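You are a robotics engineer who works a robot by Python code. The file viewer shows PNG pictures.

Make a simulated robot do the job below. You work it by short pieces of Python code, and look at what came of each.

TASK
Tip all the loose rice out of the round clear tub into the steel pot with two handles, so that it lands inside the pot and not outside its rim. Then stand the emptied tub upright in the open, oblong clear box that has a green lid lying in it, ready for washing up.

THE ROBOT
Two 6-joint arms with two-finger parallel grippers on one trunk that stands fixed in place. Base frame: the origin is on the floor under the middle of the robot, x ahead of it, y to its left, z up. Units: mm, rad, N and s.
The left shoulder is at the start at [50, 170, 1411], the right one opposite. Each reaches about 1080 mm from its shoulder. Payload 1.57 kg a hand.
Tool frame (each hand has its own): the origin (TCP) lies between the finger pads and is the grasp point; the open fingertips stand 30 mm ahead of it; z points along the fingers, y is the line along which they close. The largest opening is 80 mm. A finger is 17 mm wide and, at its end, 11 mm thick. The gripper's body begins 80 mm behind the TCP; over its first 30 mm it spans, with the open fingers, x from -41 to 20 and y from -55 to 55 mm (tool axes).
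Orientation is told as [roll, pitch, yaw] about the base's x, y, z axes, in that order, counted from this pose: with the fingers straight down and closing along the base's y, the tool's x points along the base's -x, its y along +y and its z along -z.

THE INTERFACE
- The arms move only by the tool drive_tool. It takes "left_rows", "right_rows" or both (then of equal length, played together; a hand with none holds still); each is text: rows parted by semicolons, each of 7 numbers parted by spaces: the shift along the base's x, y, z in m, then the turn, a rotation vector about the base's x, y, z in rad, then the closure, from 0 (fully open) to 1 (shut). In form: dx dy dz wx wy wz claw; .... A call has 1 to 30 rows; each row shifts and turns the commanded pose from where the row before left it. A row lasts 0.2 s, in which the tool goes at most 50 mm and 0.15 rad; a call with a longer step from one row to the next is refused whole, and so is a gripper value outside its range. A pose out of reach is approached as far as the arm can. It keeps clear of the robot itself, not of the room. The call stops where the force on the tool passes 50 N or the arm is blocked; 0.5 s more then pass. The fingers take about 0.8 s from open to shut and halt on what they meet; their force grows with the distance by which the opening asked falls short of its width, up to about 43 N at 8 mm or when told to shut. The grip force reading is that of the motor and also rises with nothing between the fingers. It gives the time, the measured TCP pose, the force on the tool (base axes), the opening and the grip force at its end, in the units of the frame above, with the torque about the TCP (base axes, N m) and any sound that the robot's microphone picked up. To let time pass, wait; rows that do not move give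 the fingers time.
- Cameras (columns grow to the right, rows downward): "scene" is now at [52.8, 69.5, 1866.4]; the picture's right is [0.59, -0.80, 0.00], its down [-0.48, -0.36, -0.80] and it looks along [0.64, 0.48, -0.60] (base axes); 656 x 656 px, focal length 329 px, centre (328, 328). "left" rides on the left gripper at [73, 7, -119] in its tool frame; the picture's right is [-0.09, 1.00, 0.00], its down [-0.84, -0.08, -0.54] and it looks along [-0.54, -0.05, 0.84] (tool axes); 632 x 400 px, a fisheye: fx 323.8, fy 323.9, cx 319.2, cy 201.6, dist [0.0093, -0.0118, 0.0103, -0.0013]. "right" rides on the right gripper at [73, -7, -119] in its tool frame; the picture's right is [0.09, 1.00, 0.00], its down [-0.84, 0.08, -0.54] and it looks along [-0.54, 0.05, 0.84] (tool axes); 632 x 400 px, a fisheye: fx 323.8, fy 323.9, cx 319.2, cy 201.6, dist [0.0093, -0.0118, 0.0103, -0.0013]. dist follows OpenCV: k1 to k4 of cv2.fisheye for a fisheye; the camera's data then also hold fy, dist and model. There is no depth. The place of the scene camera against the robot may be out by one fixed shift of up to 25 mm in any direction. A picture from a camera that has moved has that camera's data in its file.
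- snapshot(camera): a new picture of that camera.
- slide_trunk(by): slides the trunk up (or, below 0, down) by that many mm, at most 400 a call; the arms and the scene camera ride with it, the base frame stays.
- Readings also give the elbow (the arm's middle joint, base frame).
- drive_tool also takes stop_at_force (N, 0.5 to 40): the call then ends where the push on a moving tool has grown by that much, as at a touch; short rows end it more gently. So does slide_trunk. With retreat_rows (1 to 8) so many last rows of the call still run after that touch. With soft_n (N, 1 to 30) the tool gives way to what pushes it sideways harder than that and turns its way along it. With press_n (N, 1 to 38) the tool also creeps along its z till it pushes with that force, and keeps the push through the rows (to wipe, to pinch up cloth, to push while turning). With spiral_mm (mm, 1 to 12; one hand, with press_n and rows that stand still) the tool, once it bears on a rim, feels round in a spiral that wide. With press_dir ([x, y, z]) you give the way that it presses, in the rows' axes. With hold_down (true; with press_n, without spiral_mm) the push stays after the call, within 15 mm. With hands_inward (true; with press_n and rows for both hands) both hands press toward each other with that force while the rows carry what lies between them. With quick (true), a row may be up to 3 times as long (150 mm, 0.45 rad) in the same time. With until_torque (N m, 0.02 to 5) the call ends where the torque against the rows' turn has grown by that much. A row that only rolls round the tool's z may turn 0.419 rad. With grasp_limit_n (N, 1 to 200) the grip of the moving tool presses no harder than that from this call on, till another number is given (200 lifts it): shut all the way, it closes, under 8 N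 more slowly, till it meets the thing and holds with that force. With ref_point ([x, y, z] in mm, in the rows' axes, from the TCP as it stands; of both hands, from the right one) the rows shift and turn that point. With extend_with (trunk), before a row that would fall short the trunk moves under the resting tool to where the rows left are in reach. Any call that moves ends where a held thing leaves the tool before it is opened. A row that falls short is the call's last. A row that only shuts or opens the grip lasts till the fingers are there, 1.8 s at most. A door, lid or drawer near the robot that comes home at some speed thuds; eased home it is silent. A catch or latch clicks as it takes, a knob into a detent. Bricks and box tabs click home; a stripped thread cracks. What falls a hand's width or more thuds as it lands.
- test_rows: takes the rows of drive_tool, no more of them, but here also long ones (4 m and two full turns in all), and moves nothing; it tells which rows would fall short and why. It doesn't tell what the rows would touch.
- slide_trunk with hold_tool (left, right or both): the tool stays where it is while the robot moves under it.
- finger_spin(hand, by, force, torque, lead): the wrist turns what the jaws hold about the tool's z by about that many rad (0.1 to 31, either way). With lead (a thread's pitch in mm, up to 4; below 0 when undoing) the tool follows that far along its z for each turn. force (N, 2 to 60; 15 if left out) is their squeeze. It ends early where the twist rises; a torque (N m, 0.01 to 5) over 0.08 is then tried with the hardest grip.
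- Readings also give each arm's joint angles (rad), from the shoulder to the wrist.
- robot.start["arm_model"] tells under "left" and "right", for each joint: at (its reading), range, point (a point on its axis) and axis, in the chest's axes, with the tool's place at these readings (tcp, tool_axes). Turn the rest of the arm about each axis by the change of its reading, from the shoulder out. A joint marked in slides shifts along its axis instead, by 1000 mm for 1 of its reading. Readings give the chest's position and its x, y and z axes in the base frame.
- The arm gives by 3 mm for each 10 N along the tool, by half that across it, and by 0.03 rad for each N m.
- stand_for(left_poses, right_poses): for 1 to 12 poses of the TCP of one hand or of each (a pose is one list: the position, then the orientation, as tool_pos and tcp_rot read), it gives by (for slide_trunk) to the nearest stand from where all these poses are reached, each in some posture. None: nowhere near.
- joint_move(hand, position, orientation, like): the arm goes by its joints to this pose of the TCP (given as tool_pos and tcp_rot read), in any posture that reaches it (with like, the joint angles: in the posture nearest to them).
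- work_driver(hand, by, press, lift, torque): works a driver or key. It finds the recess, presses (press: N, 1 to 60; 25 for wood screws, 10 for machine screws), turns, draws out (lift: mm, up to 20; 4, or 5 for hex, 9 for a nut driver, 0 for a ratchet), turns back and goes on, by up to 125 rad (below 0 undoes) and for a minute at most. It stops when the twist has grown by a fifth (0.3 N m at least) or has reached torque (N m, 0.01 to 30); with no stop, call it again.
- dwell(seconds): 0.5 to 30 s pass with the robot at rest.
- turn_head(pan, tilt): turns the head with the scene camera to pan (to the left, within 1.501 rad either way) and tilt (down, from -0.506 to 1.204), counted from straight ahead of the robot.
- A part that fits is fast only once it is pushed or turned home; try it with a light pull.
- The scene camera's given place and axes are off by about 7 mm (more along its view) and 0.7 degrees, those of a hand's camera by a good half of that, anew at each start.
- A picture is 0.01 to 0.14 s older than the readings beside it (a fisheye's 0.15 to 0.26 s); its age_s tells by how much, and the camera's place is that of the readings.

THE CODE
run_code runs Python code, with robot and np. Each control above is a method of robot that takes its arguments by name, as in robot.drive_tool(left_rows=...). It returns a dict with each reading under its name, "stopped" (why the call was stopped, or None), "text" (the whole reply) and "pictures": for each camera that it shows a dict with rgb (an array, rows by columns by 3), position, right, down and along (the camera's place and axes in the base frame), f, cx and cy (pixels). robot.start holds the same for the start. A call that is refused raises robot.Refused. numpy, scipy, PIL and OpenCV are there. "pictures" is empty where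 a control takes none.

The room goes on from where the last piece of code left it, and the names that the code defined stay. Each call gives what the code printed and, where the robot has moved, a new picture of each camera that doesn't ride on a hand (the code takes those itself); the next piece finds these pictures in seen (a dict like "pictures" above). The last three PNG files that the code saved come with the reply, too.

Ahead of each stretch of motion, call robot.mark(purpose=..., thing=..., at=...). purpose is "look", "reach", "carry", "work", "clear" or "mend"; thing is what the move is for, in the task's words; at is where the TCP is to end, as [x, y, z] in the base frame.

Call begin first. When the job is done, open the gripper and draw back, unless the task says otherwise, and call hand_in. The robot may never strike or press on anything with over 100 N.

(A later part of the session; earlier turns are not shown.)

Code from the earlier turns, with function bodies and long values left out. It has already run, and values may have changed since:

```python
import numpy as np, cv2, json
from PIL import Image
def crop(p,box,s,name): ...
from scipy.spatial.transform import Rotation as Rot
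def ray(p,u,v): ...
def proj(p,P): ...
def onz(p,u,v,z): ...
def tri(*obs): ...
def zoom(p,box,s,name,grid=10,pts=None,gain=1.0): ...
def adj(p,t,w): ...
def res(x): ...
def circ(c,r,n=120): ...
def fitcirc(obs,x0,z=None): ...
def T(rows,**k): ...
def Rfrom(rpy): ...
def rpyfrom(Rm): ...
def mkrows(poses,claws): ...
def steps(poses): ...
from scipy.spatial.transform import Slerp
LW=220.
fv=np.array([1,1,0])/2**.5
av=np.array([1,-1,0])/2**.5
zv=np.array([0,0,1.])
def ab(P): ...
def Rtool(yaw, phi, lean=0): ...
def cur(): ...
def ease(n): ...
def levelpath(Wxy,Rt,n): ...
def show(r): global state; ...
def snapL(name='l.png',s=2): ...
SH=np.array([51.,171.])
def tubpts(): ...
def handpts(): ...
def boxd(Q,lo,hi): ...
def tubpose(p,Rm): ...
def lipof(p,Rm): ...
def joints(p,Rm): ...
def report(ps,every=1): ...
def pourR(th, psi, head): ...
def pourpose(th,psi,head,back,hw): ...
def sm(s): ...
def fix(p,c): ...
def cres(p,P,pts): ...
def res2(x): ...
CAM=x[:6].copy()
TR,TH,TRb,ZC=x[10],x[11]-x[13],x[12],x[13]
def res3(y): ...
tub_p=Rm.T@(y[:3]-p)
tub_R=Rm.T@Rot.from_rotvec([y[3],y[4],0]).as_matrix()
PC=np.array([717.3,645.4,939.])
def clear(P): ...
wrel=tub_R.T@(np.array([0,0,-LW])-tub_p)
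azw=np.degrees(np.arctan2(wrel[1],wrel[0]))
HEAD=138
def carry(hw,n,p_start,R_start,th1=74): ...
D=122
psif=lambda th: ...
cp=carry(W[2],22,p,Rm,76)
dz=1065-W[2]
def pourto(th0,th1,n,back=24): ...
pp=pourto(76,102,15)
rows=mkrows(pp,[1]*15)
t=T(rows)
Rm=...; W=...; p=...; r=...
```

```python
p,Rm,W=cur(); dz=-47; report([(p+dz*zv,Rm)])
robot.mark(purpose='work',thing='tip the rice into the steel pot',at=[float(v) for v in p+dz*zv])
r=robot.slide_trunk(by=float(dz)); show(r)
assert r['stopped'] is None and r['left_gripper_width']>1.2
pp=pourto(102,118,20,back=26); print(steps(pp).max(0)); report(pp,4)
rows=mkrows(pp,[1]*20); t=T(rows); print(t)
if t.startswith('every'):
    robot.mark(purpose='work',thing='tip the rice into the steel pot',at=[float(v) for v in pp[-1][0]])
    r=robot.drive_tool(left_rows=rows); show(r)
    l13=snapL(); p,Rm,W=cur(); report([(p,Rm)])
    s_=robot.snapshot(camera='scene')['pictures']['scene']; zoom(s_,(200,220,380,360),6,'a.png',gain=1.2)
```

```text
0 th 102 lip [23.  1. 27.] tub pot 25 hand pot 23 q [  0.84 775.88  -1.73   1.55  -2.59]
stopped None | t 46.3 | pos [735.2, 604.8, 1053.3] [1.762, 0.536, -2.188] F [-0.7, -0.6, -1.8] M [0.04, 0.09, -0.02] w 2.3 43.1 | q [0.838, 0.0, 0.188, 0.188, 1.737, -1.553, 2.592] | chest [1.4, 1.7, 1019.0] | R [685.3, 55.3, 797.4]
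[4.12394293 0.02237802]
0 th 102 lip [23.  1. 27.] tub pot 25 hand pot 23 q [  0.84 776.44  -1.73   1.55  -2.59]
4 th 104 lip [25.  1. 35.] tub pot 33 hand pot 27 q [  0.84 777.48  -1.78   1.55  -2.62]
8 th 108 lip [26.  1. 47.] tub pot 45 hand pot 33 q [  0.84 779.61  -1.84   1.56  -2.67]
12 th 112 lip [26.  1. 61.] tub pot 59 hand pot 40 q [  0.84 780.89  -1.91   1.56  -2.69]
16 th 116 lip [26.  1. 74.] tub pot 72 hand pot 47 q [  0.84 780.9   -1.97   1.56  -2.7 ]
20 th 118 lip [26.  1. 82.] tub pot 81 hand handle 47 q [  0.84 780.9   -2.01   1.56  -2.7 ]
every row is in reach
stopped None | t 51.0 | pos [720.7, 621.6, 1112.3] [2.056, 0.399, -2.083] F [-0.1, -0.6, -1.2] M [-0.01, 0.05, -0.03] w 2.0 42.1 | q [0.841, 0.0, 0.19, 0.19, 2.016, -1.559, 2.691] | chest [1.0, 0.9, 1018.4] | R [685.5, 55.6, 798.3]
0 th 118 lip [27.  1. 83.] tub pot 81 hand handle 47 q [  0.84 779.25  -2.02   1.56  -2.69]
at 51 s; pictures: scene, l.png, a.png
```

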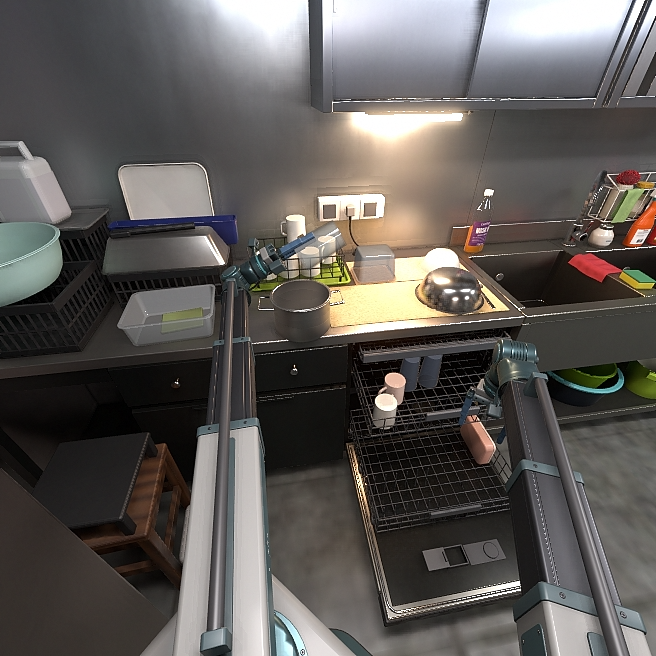

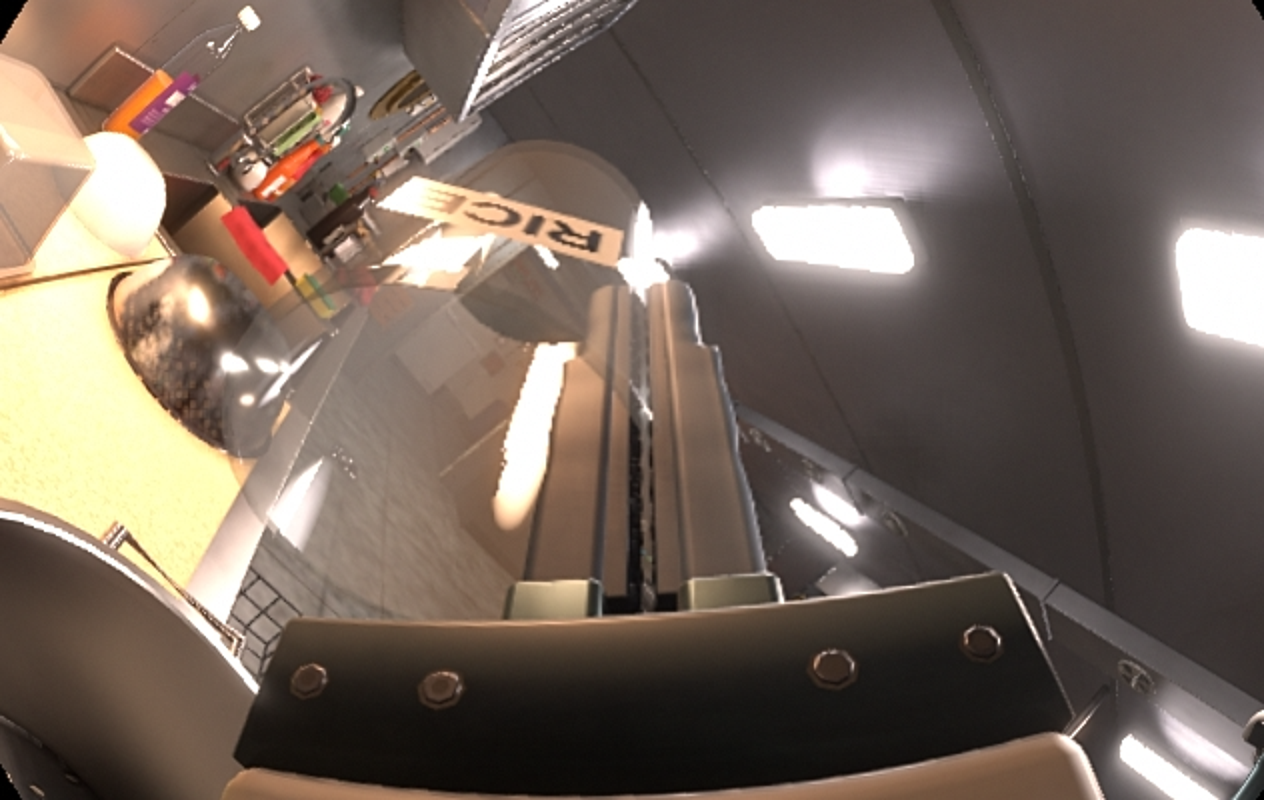

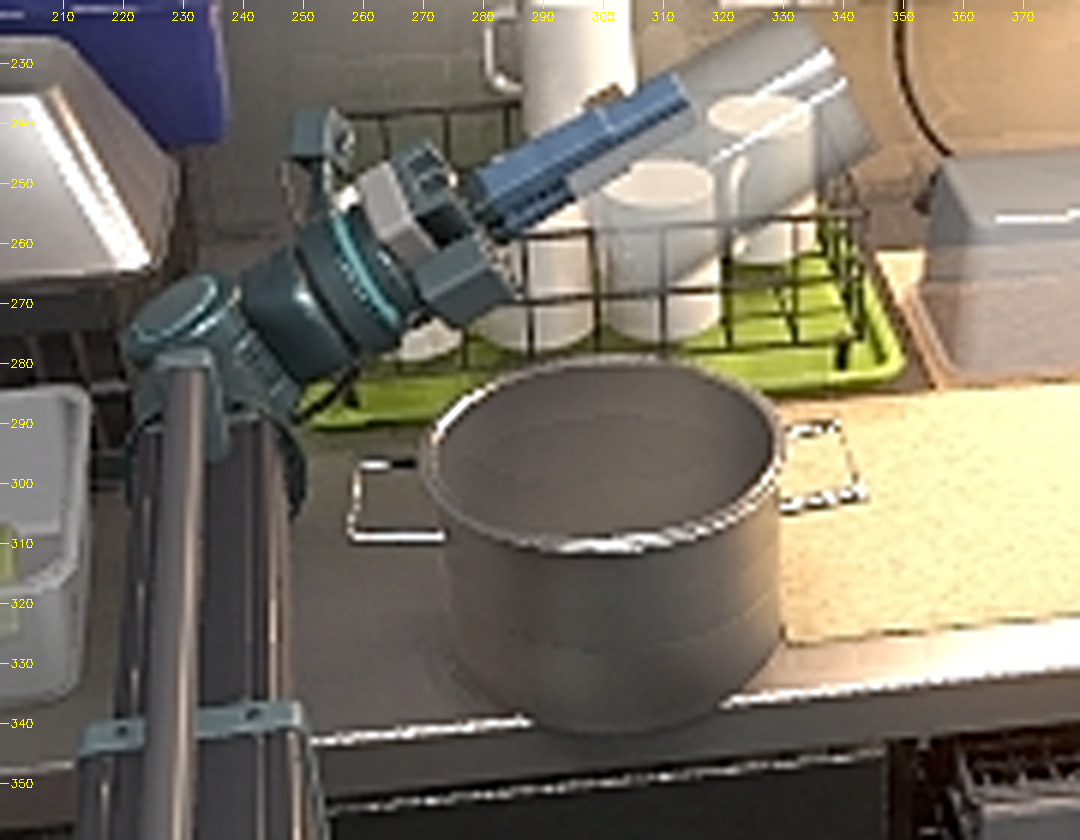

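```python
l14=robot.snapshot(camera='left')['pictures']['left']
zoom(l14,(95,55,345,320),4,'a.png',grid=0,gain=1.1)
r2=robot.snapshot(camera='right')['pictures']['right']; Image.fromarray(r2['rgb']).resize((1264,800)).save('r.png')
```

```text
at 51 s; pictures: a.png, r.png
```

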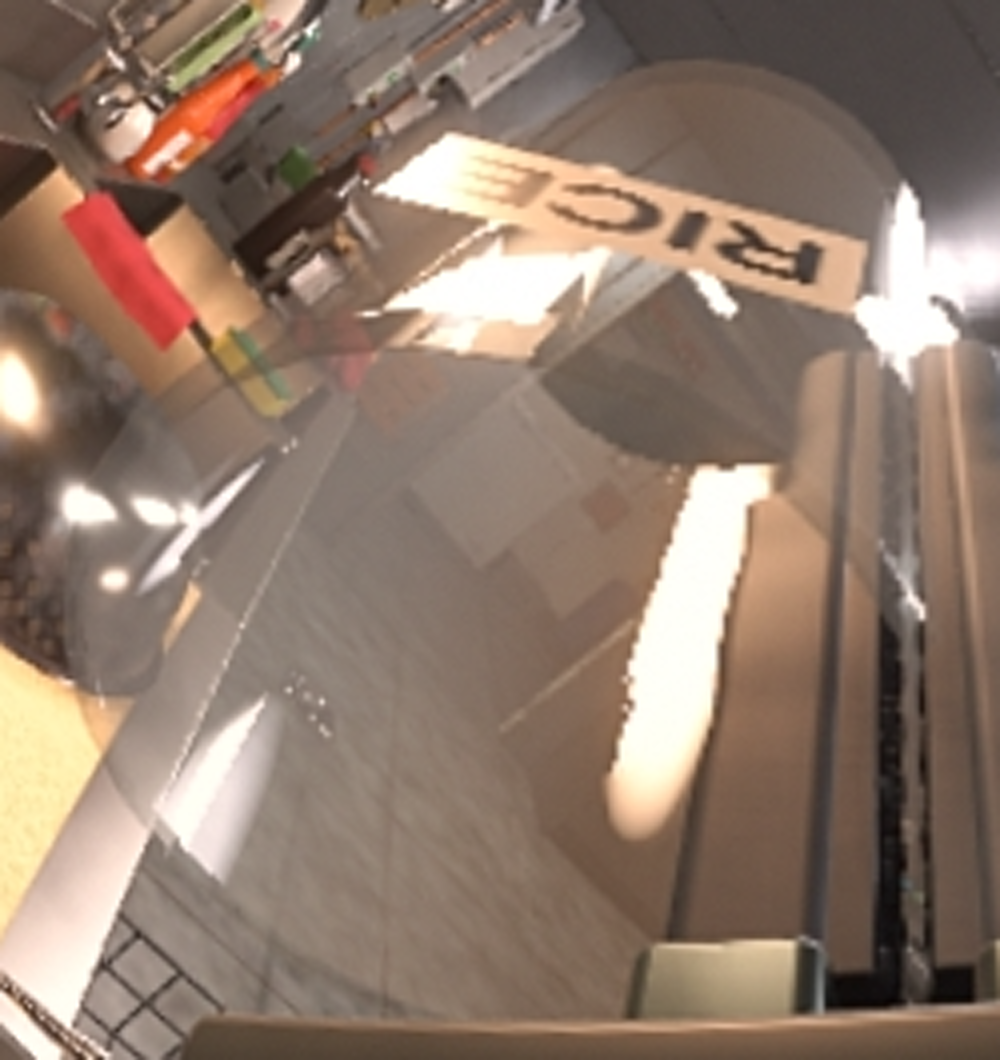

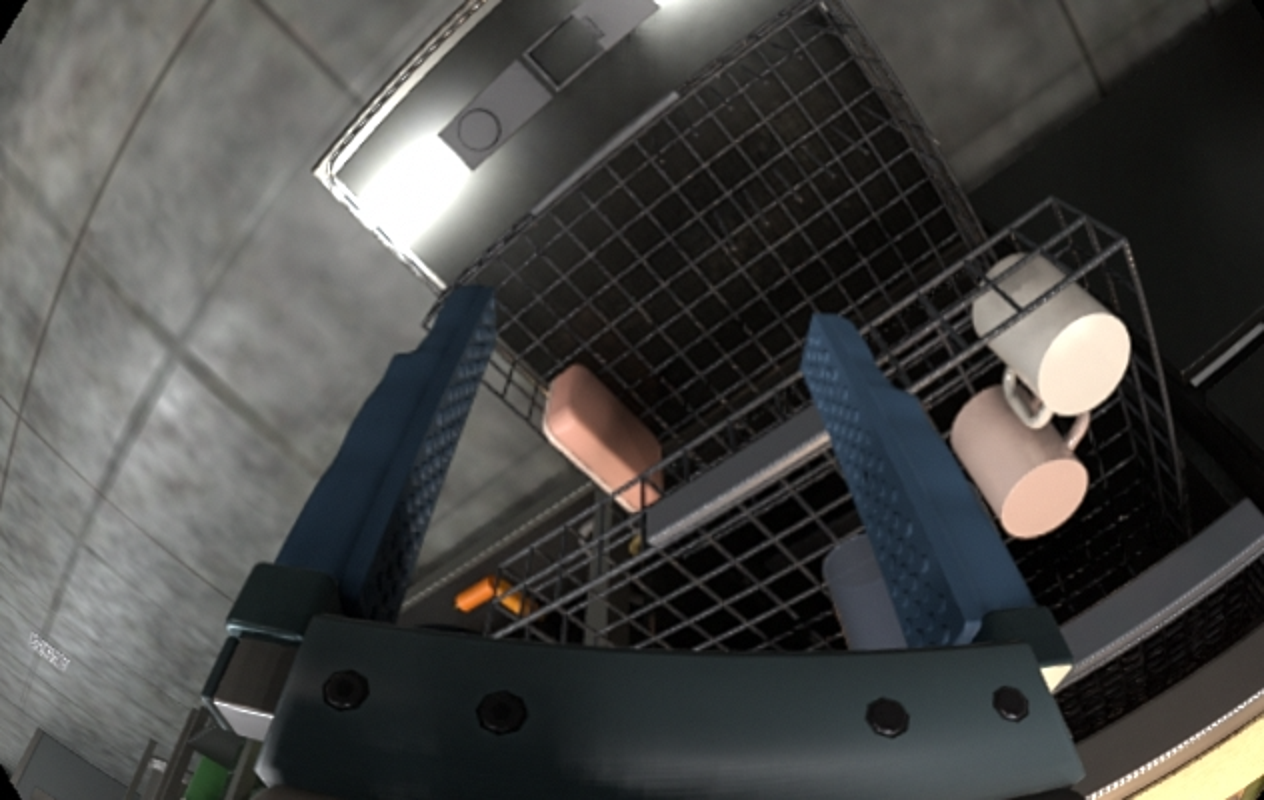

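```python
p,Rm,W=cur(); HW=1262; dz=HW-W[2]
LC=np.array([493.5,972.0,832.])
azl=np.degrees(np.arctan2(*(LC[:2]-SH)[::-1]))
Rt_=Rot.from_euler('z',(azl+180+4)-azw,degrees=True).as_matrix(); Rplace=Rt_@tub_R.T
Pplace=LC+TH*zv-Rplace@tub_p; Wp=Pplace-LW*Rplace[:,2]; print(Pplace,Wp,joints(Pplace,Rplace))
robot.mark(purpose='carry',thing='emptied tub',at=[float(v) for v in p+dz*zv])
r=robot.slide_trunk(by=float(dz)); show(r)
bp=levelpath(Wp,Rplace,24); print(steps(bp).max(0)); report(bp,2)
print(T(mkrows(bp,[1]*24)))
cam0=np.array([73,7,-119.]); A=Rm.T@np.stack([l14['right'],l14['down'],l14['along']],1)
for i,(q,Rq) in enumerate(bp):
    B=Rq@A; pc=dict(l14,position=q+Rq@cam0,right=B[:,0],down=B[:,1],along=B[:,2]); print(i,proj(pc,[PC[0],PC[1],830]).round(),end='; ')
s_=robot.snapshot(camera='scene')['pictures']['scene']; zoom(s_,(210,290,370,400),7,'a.png',gain=1.4)
```

```text
[475.75971324 935.47834793 926.415185  ] [ 471.94202943  925.59502636 1146.15991246] [  1.06195513 864.06356592   0.0067386    1.52309167  -1.54562107]
stopped None | t 54.2 | pos [721.5, 623.7, 1355.0] [2.054, 0.399, -2.084] F [-0.1, 0.3, -1.2] M [0.04, 0.0, -0.01] w 2.0 42.9 | q [0.841, 0.0, 0.19, 0.19, 2.014, -1.559, 2.691] | chest [2.2, 1.2, 1263.7] | R [685.6, 56.5, 1042.7]
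[32.20408207  0.11673495]
0 th 118 lip [ 26.   3. 326.] tub rack 290 hand crate 252 q [  0.84 781.35  -2.01   1.56  -2.69]
2 th 113 lip [ 16.  -3. 307.] tub rack 279 hand crate 251 q [  0.85 784.52  -1.92   1.61  -2.66]
4 th 105 lip [  0.  -8. 281.] tub rack 264 hand crate 249 q [  0.87 788.89  -1.79   1.68  -2.61]
6 th 96 lip [-24. -12. 251.] tub rack 247 hand crate 249 q [  0.89 794.51  -1.63   1.76  -2.54]
8 th 85 lip [-58. -12. 217.] tub pot 210 hand pot 235 q [  0.91 801.3   -1.43   1.83  -2.44]
10 th 73 lip [-102.   -8.  184.] tub pot 150 hand pot 216 q [  0.93 809.13  -1.21   1.88  -2.31]
12 th 60 lip [-154.    0.  155.] tub pot 95 hand pot 172 q [  0.96 817.76  -0.97   1.9   -2.15]
14 th 47 lip [-211.   14.  134.] tub pot 53 hand pot 138 q [  0.98 826.83  -0.74   1.88  -2.  ]
16 th 35 lip [-269.   30.  123.] tub handle 55 hand handle 131 q [  1.   835.93  -0.52   1.83  -1.85]
18 th 24 lip [-322.   48.  120.] tub box 24 hand box 104 q [  1.02 844.62  -0.34   1.75  -1.74]
20 th 14 lip [-368.   65.  123.] tub box 19 hand box 95 q [  1.04 852.44  -0.19   1.67  -1.65]
22 th 6 lip [-404.   79.  130.] tub box 22 hand box 92 q [  1.05 859.01  -0.08   1.59  -1.59]
24 th 0 lip [-389.   73.  137.] tub box 28 hand box 92 q [  1.06 864.06   0.01   1.52  -1.55]
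every row is in reach
0 [[-68. 502.]]; 1 [[-55. 488.]]; 2 [[-39. 471.]]; 3 [[-23. 453.]]; 4 [[ -5. 432.]]; 5 [[ 14. 408.]]; 6 [[ 35. 383.]]; 7 [[ 56. 355.]]; 8 [[ 78. 325.]]; 9 [[102. 293.]]; 10 [[126. 259.]]; 11 [[151. 223.]]; 12 [[177. 185.]]; 13 [[203. 146.]]; 14 [[229. 106.]]; 15 [[255.  66.]]; 16 [[280.  26.]]; 17 [[304. -13.]]; 18 [[327. -50.]]; 19 [[348. -86.]]; 20 [[ 367. -119.]]; 21 [[ 385. -149.]]; 22 [[ 400. -177.]]; 23 [[ 412. -202.]]; 24 [[ 423. -224.]];
at 54 s; pictures: scene, a.png
```

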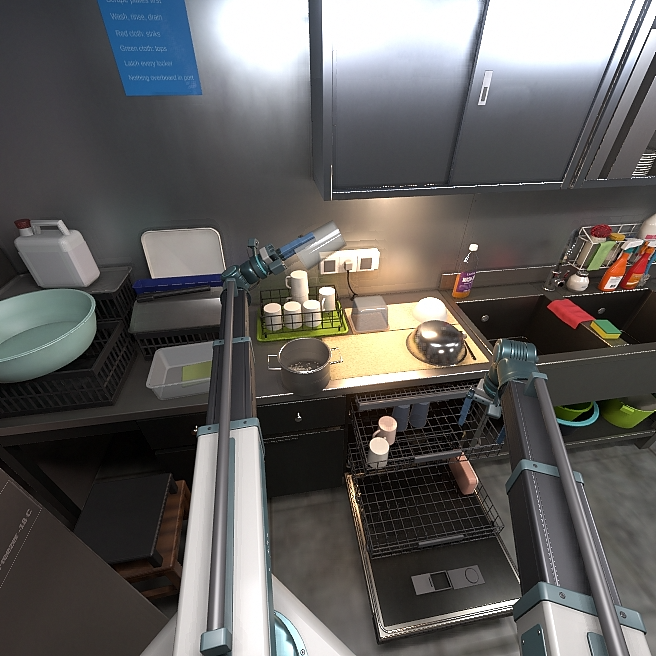

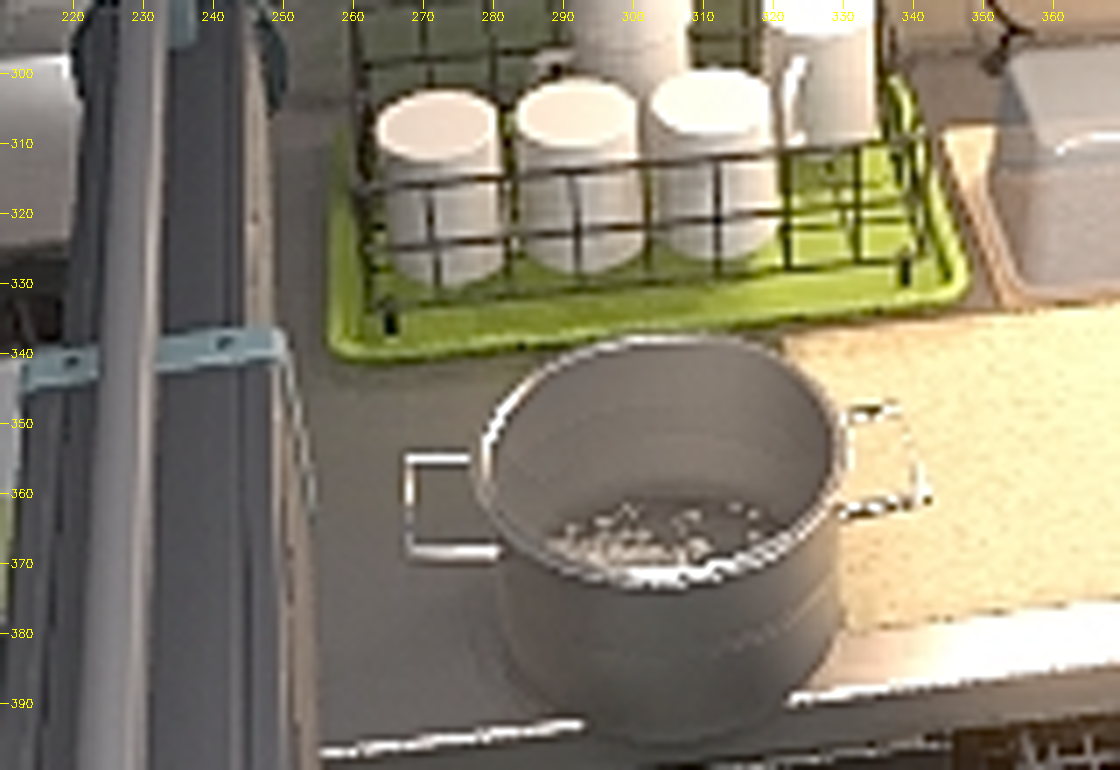

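```python
bp=levelpath(Wp,Rplace,24); rows=mkrows(bp,[1]*24)
robot.mark(purpose='carry',thing='emptied tub',at=[float(v) for v in bp[-1][0]])
r=robot.drive_tool(left_rows=rows); show(r)
l15=robot.snapshot(camera='left')['pictures']['left']; p,Rm,W=cur(); report([(p,Rm)])
c,Rt=tubpose(p,Rm); print(c,Rt[:,2])
lid=np.array([[473.5,1054.6,832],[575.6,983.1,832],[413.7,965.4,832],[515.8,893.9,832]])
zoom(fix(l15,CAM),(0,0,632,400),2,'l.png',grid=0,pts=[circ([c[0],c[1],832],TRb,60),lid])
s_=robot.snapshot(camera='scene')['pictures']['scene']; zoom(s_,(120,280,370,410),5,'a.png',gain=1.4)
```

```text
stopped None | t 59.6 | pos [475.2, 935.0, 1041.0] [-0.04, -0.008, 2.61] F [0.7, 0.0, 0.1] M [-0.01, -0.01, 0.01] w 2.0 43.0 | q [1.061, 0.0, 0.232, 0.232, -0.007, -1.527, 1.548] | chest [1.9, 1.6, 1263.7] | R [685.5, 56.4, 1042.9]
0 th 0 lip [-400.  116.  136.] tub box 28 hand box 92 q [  1.06 865.03   0.01   1.53  -1.55]
[ 492.98576333  971.79071619 1075.82364073] [0.00386607 0.0064502  0.99997172]
at 60 s; pictures: scene, l.png, a.png
```

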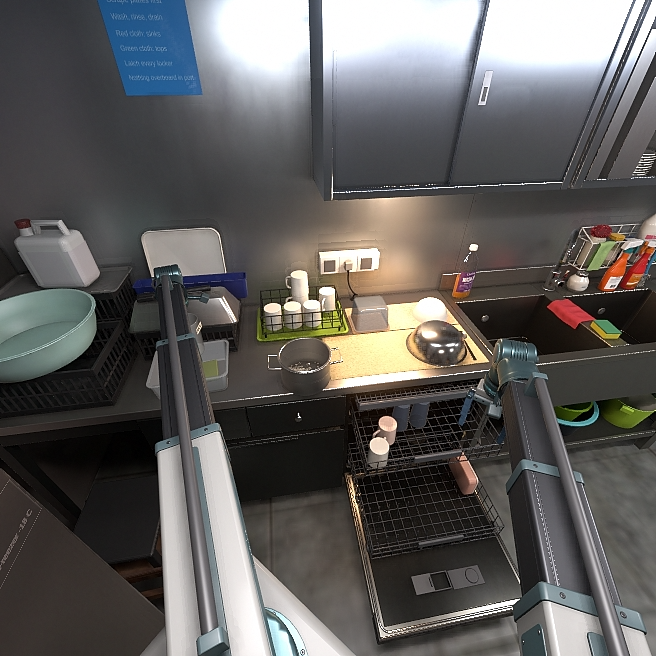

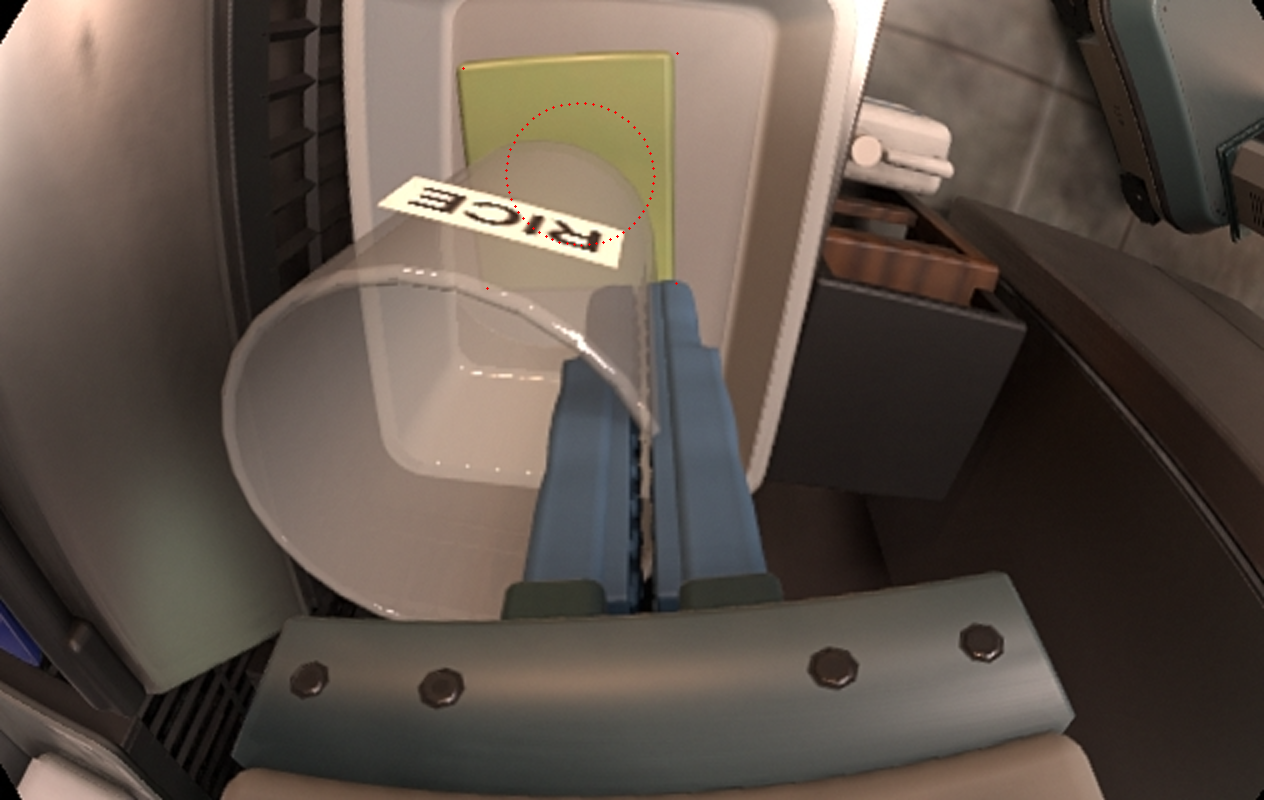

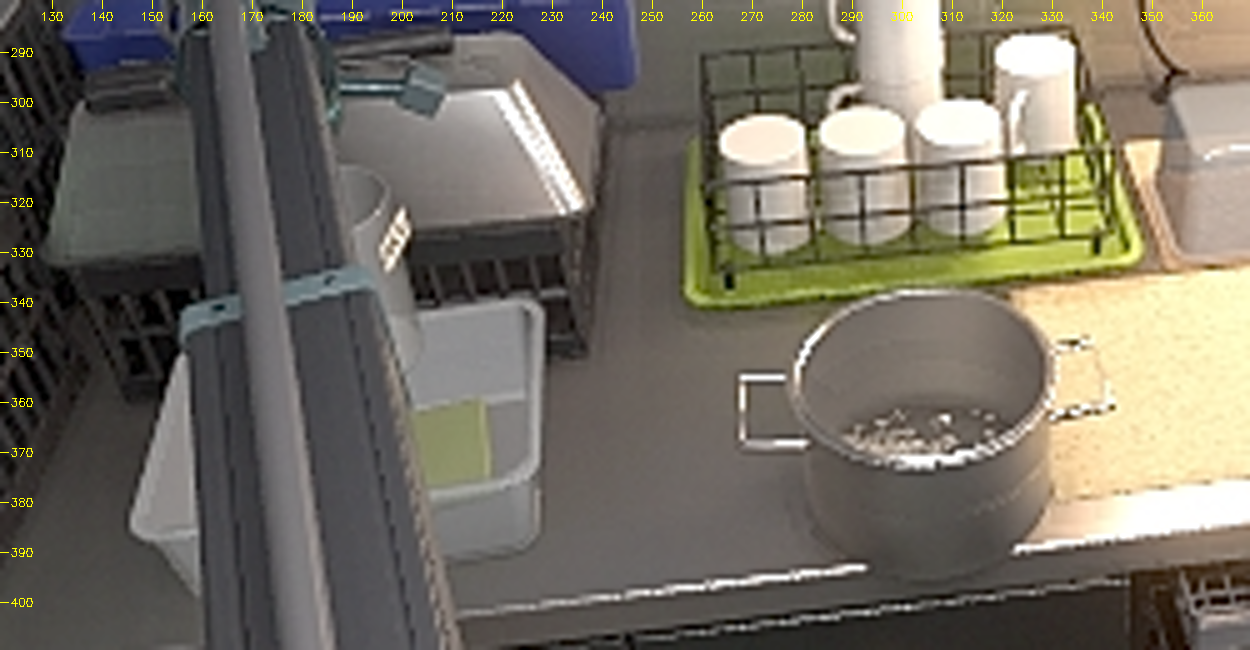

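```python
robot.mark(purpose='carry',thing='emptied tub',at=[475,935,927])
r=robot.slide_trunk(by=-100); show(r)
if r['stopped'] is None:
    r=robot.slide_trunk(by=-24,stop_at_force=2); show(r); print(r['text'][:300])
l16=snapL(); p,Rm,W=cur(); c,Rt=tubpose(p,Rm); print(c,c[2]-TH)
```

```text
stopped None | t 61.3 | pos [475.7, 934.2, 941.7] [-0.04, -0.008, 2.61] F [0.8, 0.5, -1.0] M [-0.02, 0.02, 0.0] w 2.0 42.8 | q [1.061, 0.0, 0.232, 0.232, -0.005, -1.529, 1.548] | chest [1.4, 1.8, 1163.7] | R [685.9, 55.3, 941.1]
stopped the force on the tool changed by as much as was asked; the commanded pose is now the measured one | t 62.8 | pos [475.1, 934.9, 932.6] [-0.042, -0.007, 2.611] F [-0.4, 0.1, -0.6] M [0.05, -0.01, -0.02] w 2.0 43.3 | q [1.061, 0.0, 0.232, 0.232, -0.007, -1.527, 1.548] | chest [1.8, 1.7, 1153.1] | R [686.2, 56.0, 933.3]
clock: 62.8
left_tool_pos: [475.1, 934.9, 932.6]
left_tcp_rot: [-0.042, -0.007, 2.611]
left_force: [-0.4, 0.1, -0.6]
left_moment: [0.05, -0.01, -0.02]
left_gripper_width: 2.0
left_grip_force: 43.3
left_joint angles: [1.061, 0.0, 0.232, 0.232, -0.007, -1.527, 1.548]
left_elbow: [420.1, 835.2, 1152.8]
[492.78416307 971.66572293 967.50169226] 837.9577827690102
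at 63 s; pictures: scene, l.png
```

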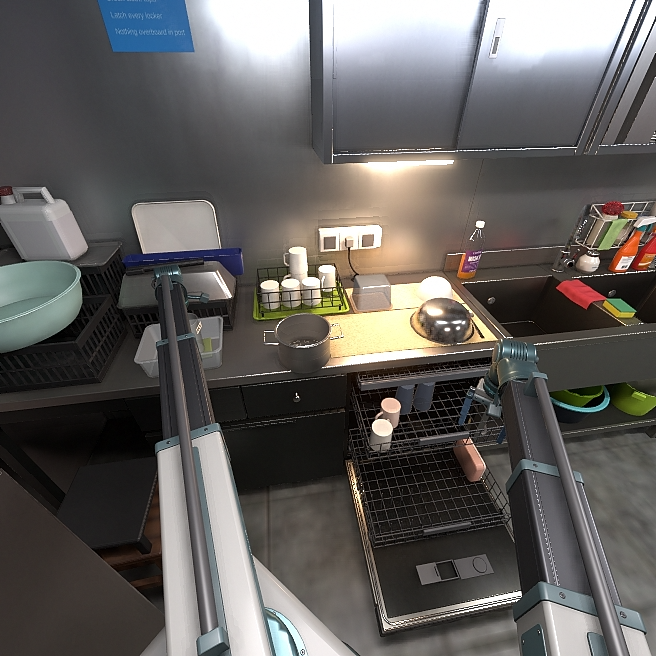

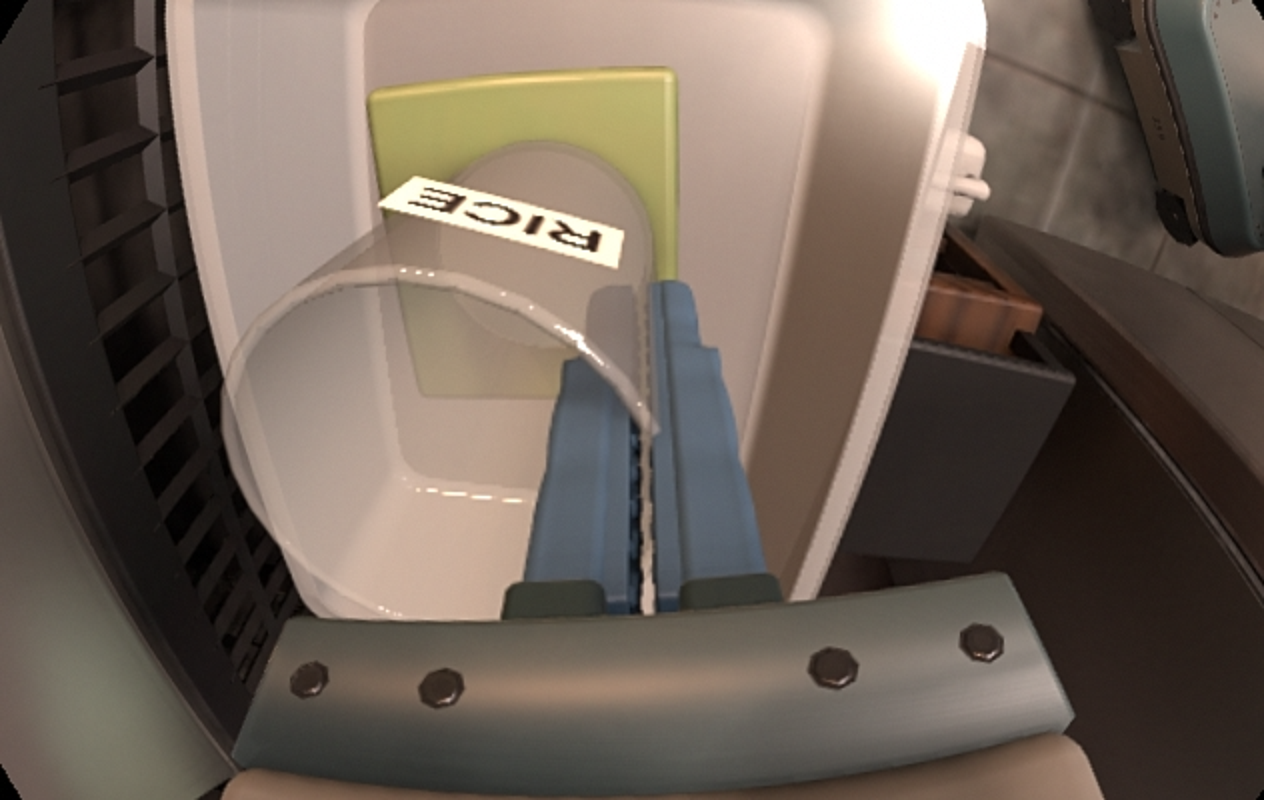

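```python
robot.mark(purpose='carry',thing='emptied tub',at=[475,935,927])
r=robot.slide_trunk(by=-7,stop_at_force=3.5); show(r)
l17=snapL(); p,Rm,W=cur(); c,Rt=tubpose(p,Rm); print(c,c[2]-TH)
```

```text
stopped the force on the tool changed by as much as was asked; the commanded pose is now the measured one | t 63.7 | pos [475.0, 934.7, 932.6] [-0.04, -0.007, 2.61] F [-0.6, -0.3, 0.0] M [0.04, -0.03, -0.01] w 2.0 42.8 | q [1.061, 0.0, 0.232, 0.232, -0.005, -1.529, 1.548] | chest [1.8, 1.5, 1153.1] | R [686.1, 56.2, 933.3]
[492.75574676 971.50836769 967.42030519] 837.8763957023586
at 64 s; pictures: scene, l.png
```

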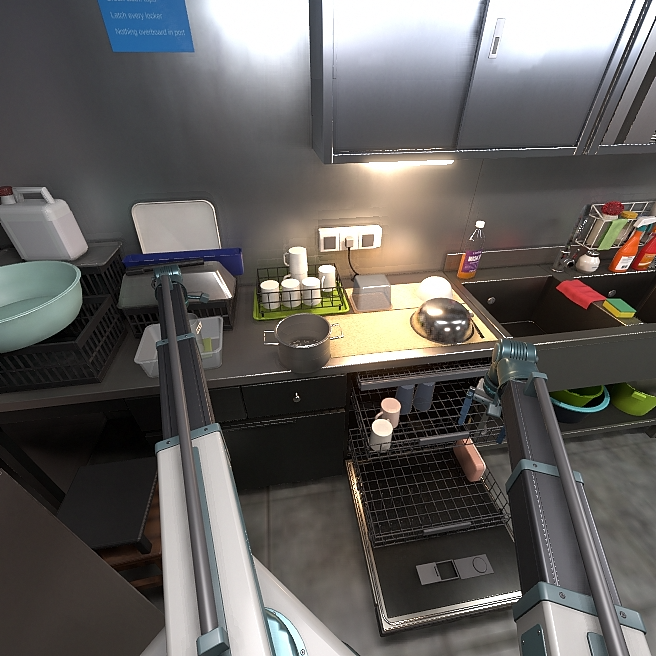

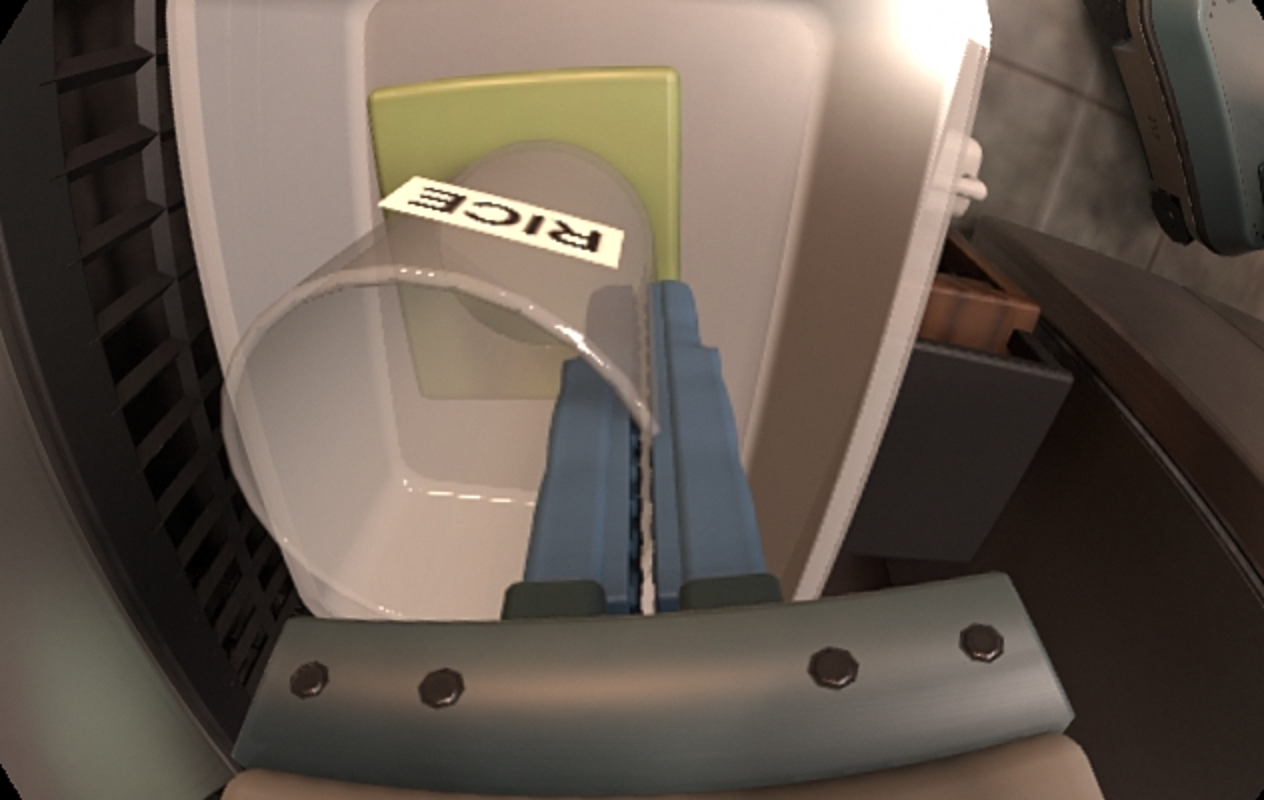

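```python
robot.mark(purpose='clear',thing='emptied tub',at=[475,935,1083])
r=robot.drive_tool(left_rows="0 0 0 0 0 0 0.85; 0 0 0 0 0 0 0.7; 0 0 0 0 0 0 0.55"); show(r)
l18=snapL('a.png')
if r['left_gripper_width']>25:
    r=robot.slide_trunk(by=150); show(r)
    l19=snapL()
```

```text
stopped None | t 65.2 | pos [475.4, 933.7, 932.7] [-0.046, -0.005, 2.609] F [-0.1, 0.2, 0.0] M [0.01, -0.01, -0.01] w 36.0 0.1 | q [1.063, 0.0, 0.23, 0.23, -0.003, -1.525, 1.548] | chest [1.8, 1.6, 1153.2] | R [686.1, 56.0, 933.4]
stopped None | t 67.5 | pos [477.1, 934.0, 1081.4] [-0.046, -0.005, 2.609] F [-1.0, 0.6, 0.3] M [0.02, -0.01, 0.01] w 36.0 0.2 | q [1.063, 0.0, 0.232, 0.232, -0.003, -1.525, 1.548] | chest [2.0, 2.1, 1304.0] | R [686.5, 55.0, 1082.1]
at 68 s; pictures: scene, a.png, l.png
```

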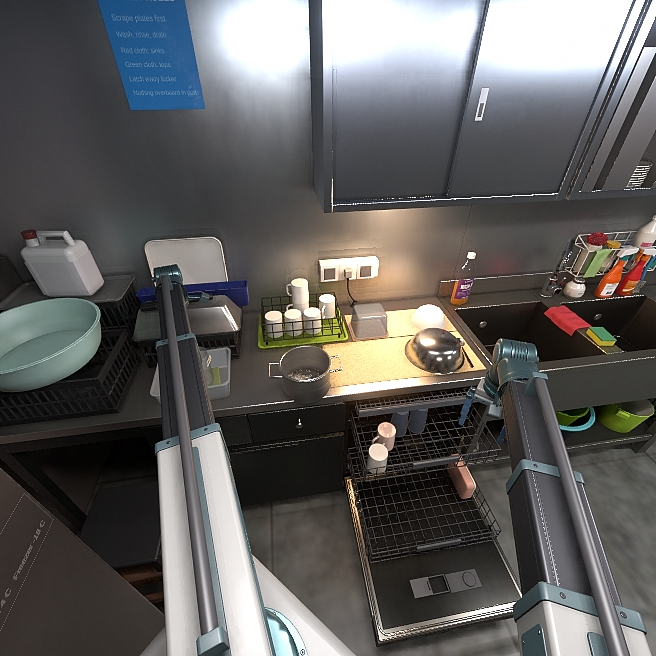

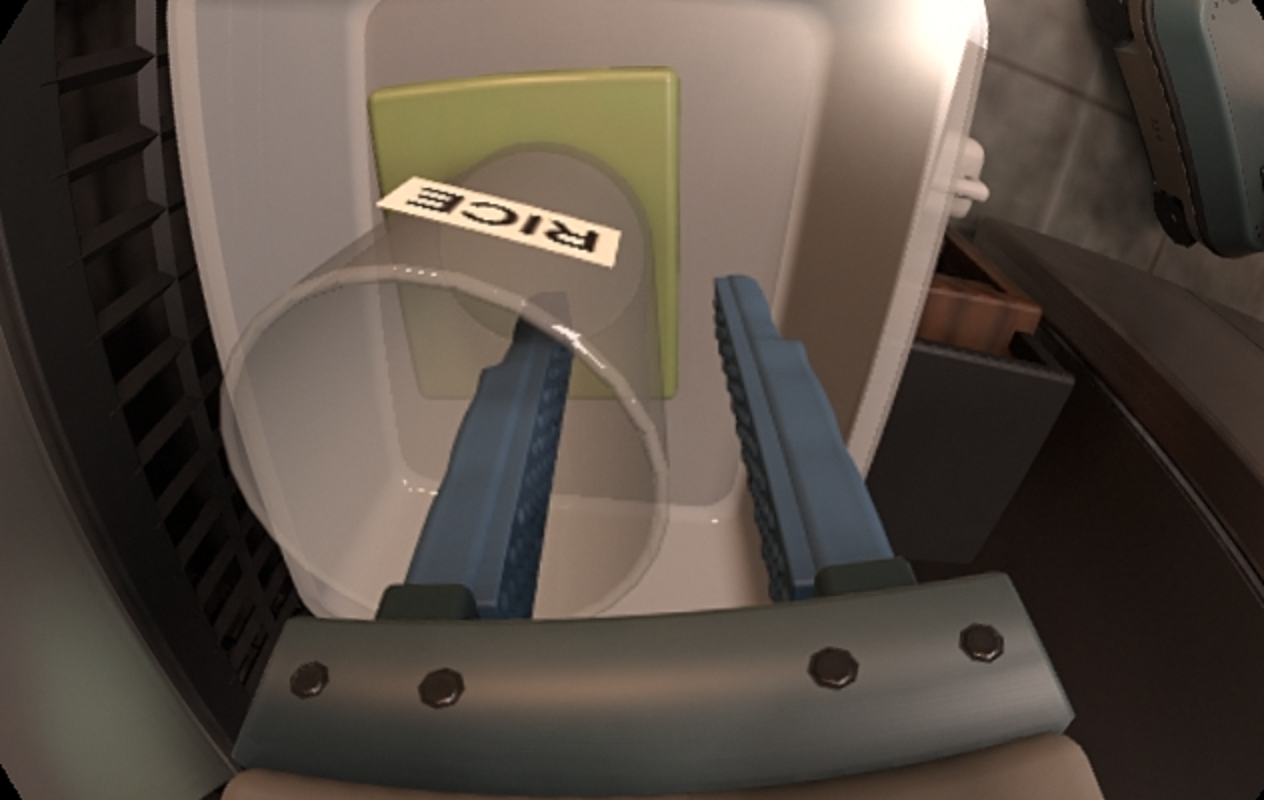

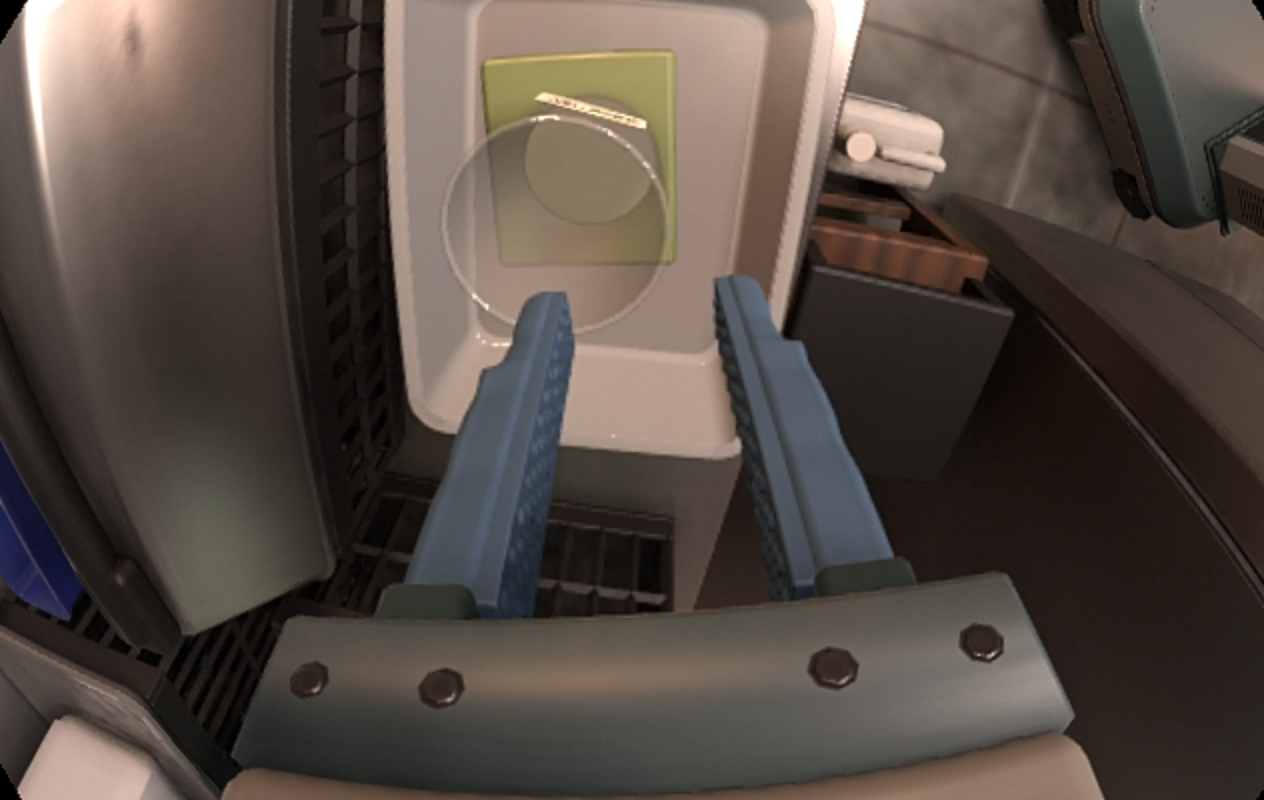

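```python
p,Rm,W=cur(); Wt=SH+520*np.array([np.cos(1.17),np.sin(1.17)])
ps=levelpath(Wt,Rm,10); print(steps(ps).max(0),ps[-1][0])
rows=mkrows(ps,[0.4,0.25,0.1]+[0]*7); t=T(rows); print(t)
if t.startswith('every'):
    robot.mark(purpose='clear',thing='emptied tub',at=[float(v) for v in ps[-1][0]])
    r=robot.drive_tool(left_rows=rows); show(r)
s_=robot.snapshot(camera='scene')['pictures']['scene']; zoom(s_,(135,300,365,440),5,'a.png',grid=0,gain=1.3)
l20=snapL()
```

```text
[44.73211046  0.        ] [ 258.06904556  659.063503   1081.4       ]
every row is in reach
stopped None | t 70.0 | pos [256.4, 658.8, 1081.4] [-0.046, -0.005, 2.609] F [-0.5, -1.1, 0.2] M [-0.02, -0.02, -0.02] w 79.9 0.1 | q [1.175, 0.0, 0.059, 0.059, 0.002, -1.525, 1.435] | chest [1.3, 1.6, 1302.6] | R [686.2, 55.1, 1081.9]
at 70 s; pictures: scene, a.png, l.png
```

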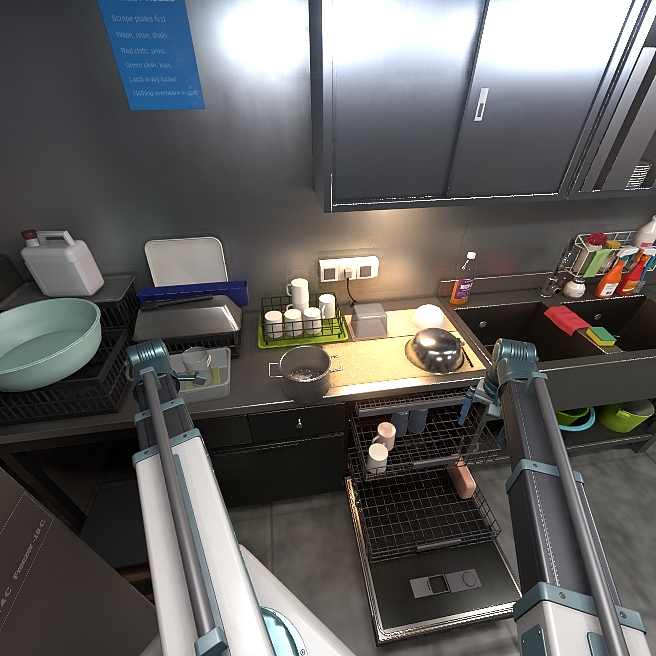

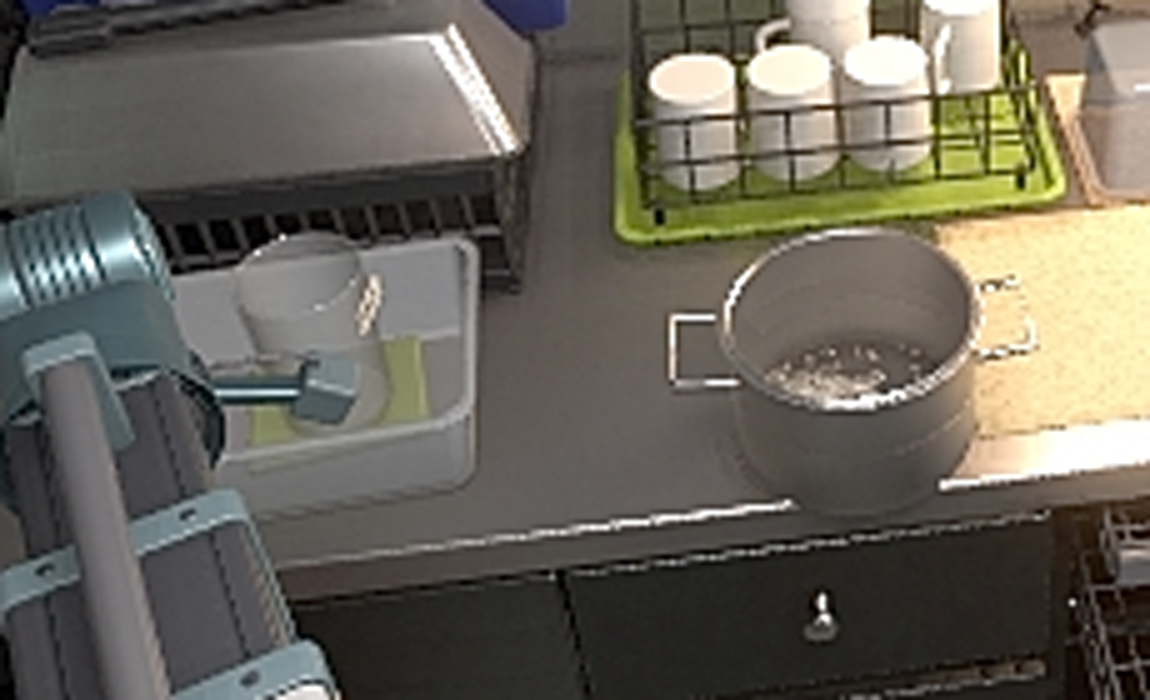

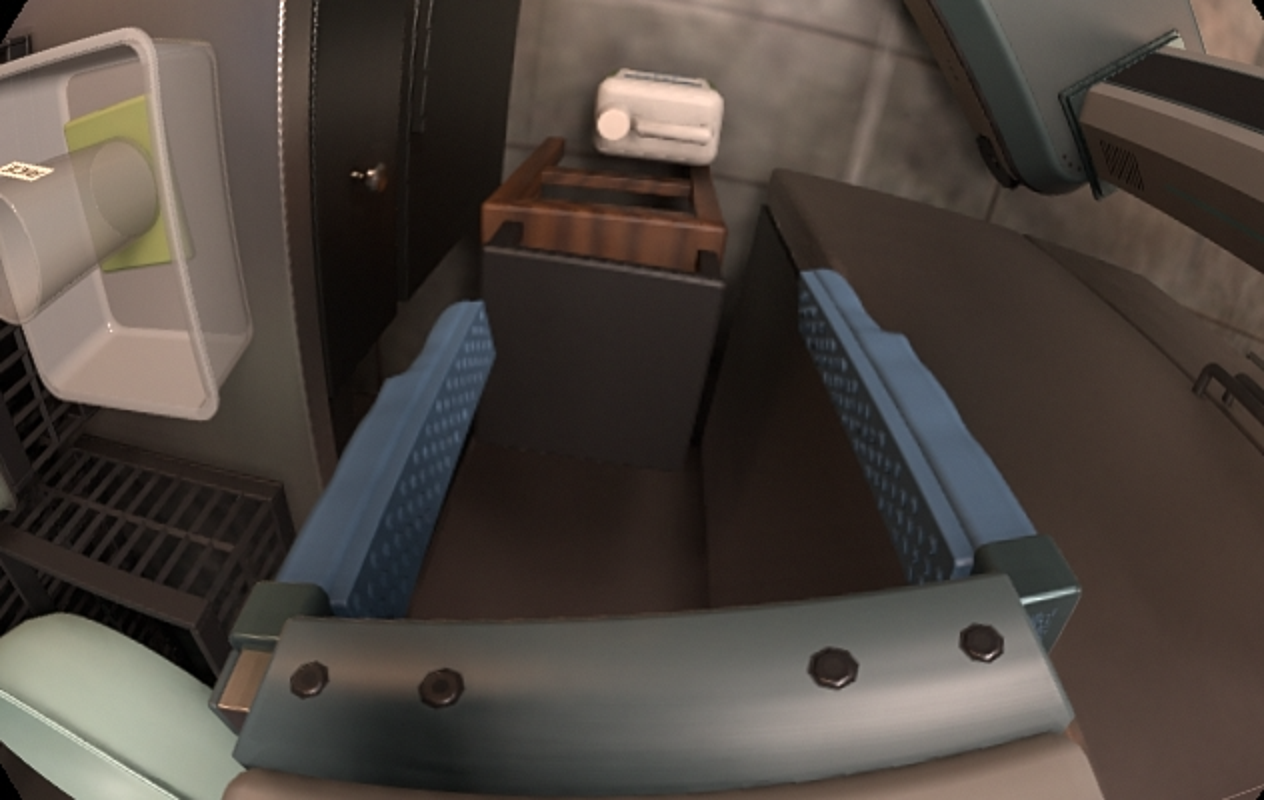

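Request:
hand_in()

```text
Handed in.
```

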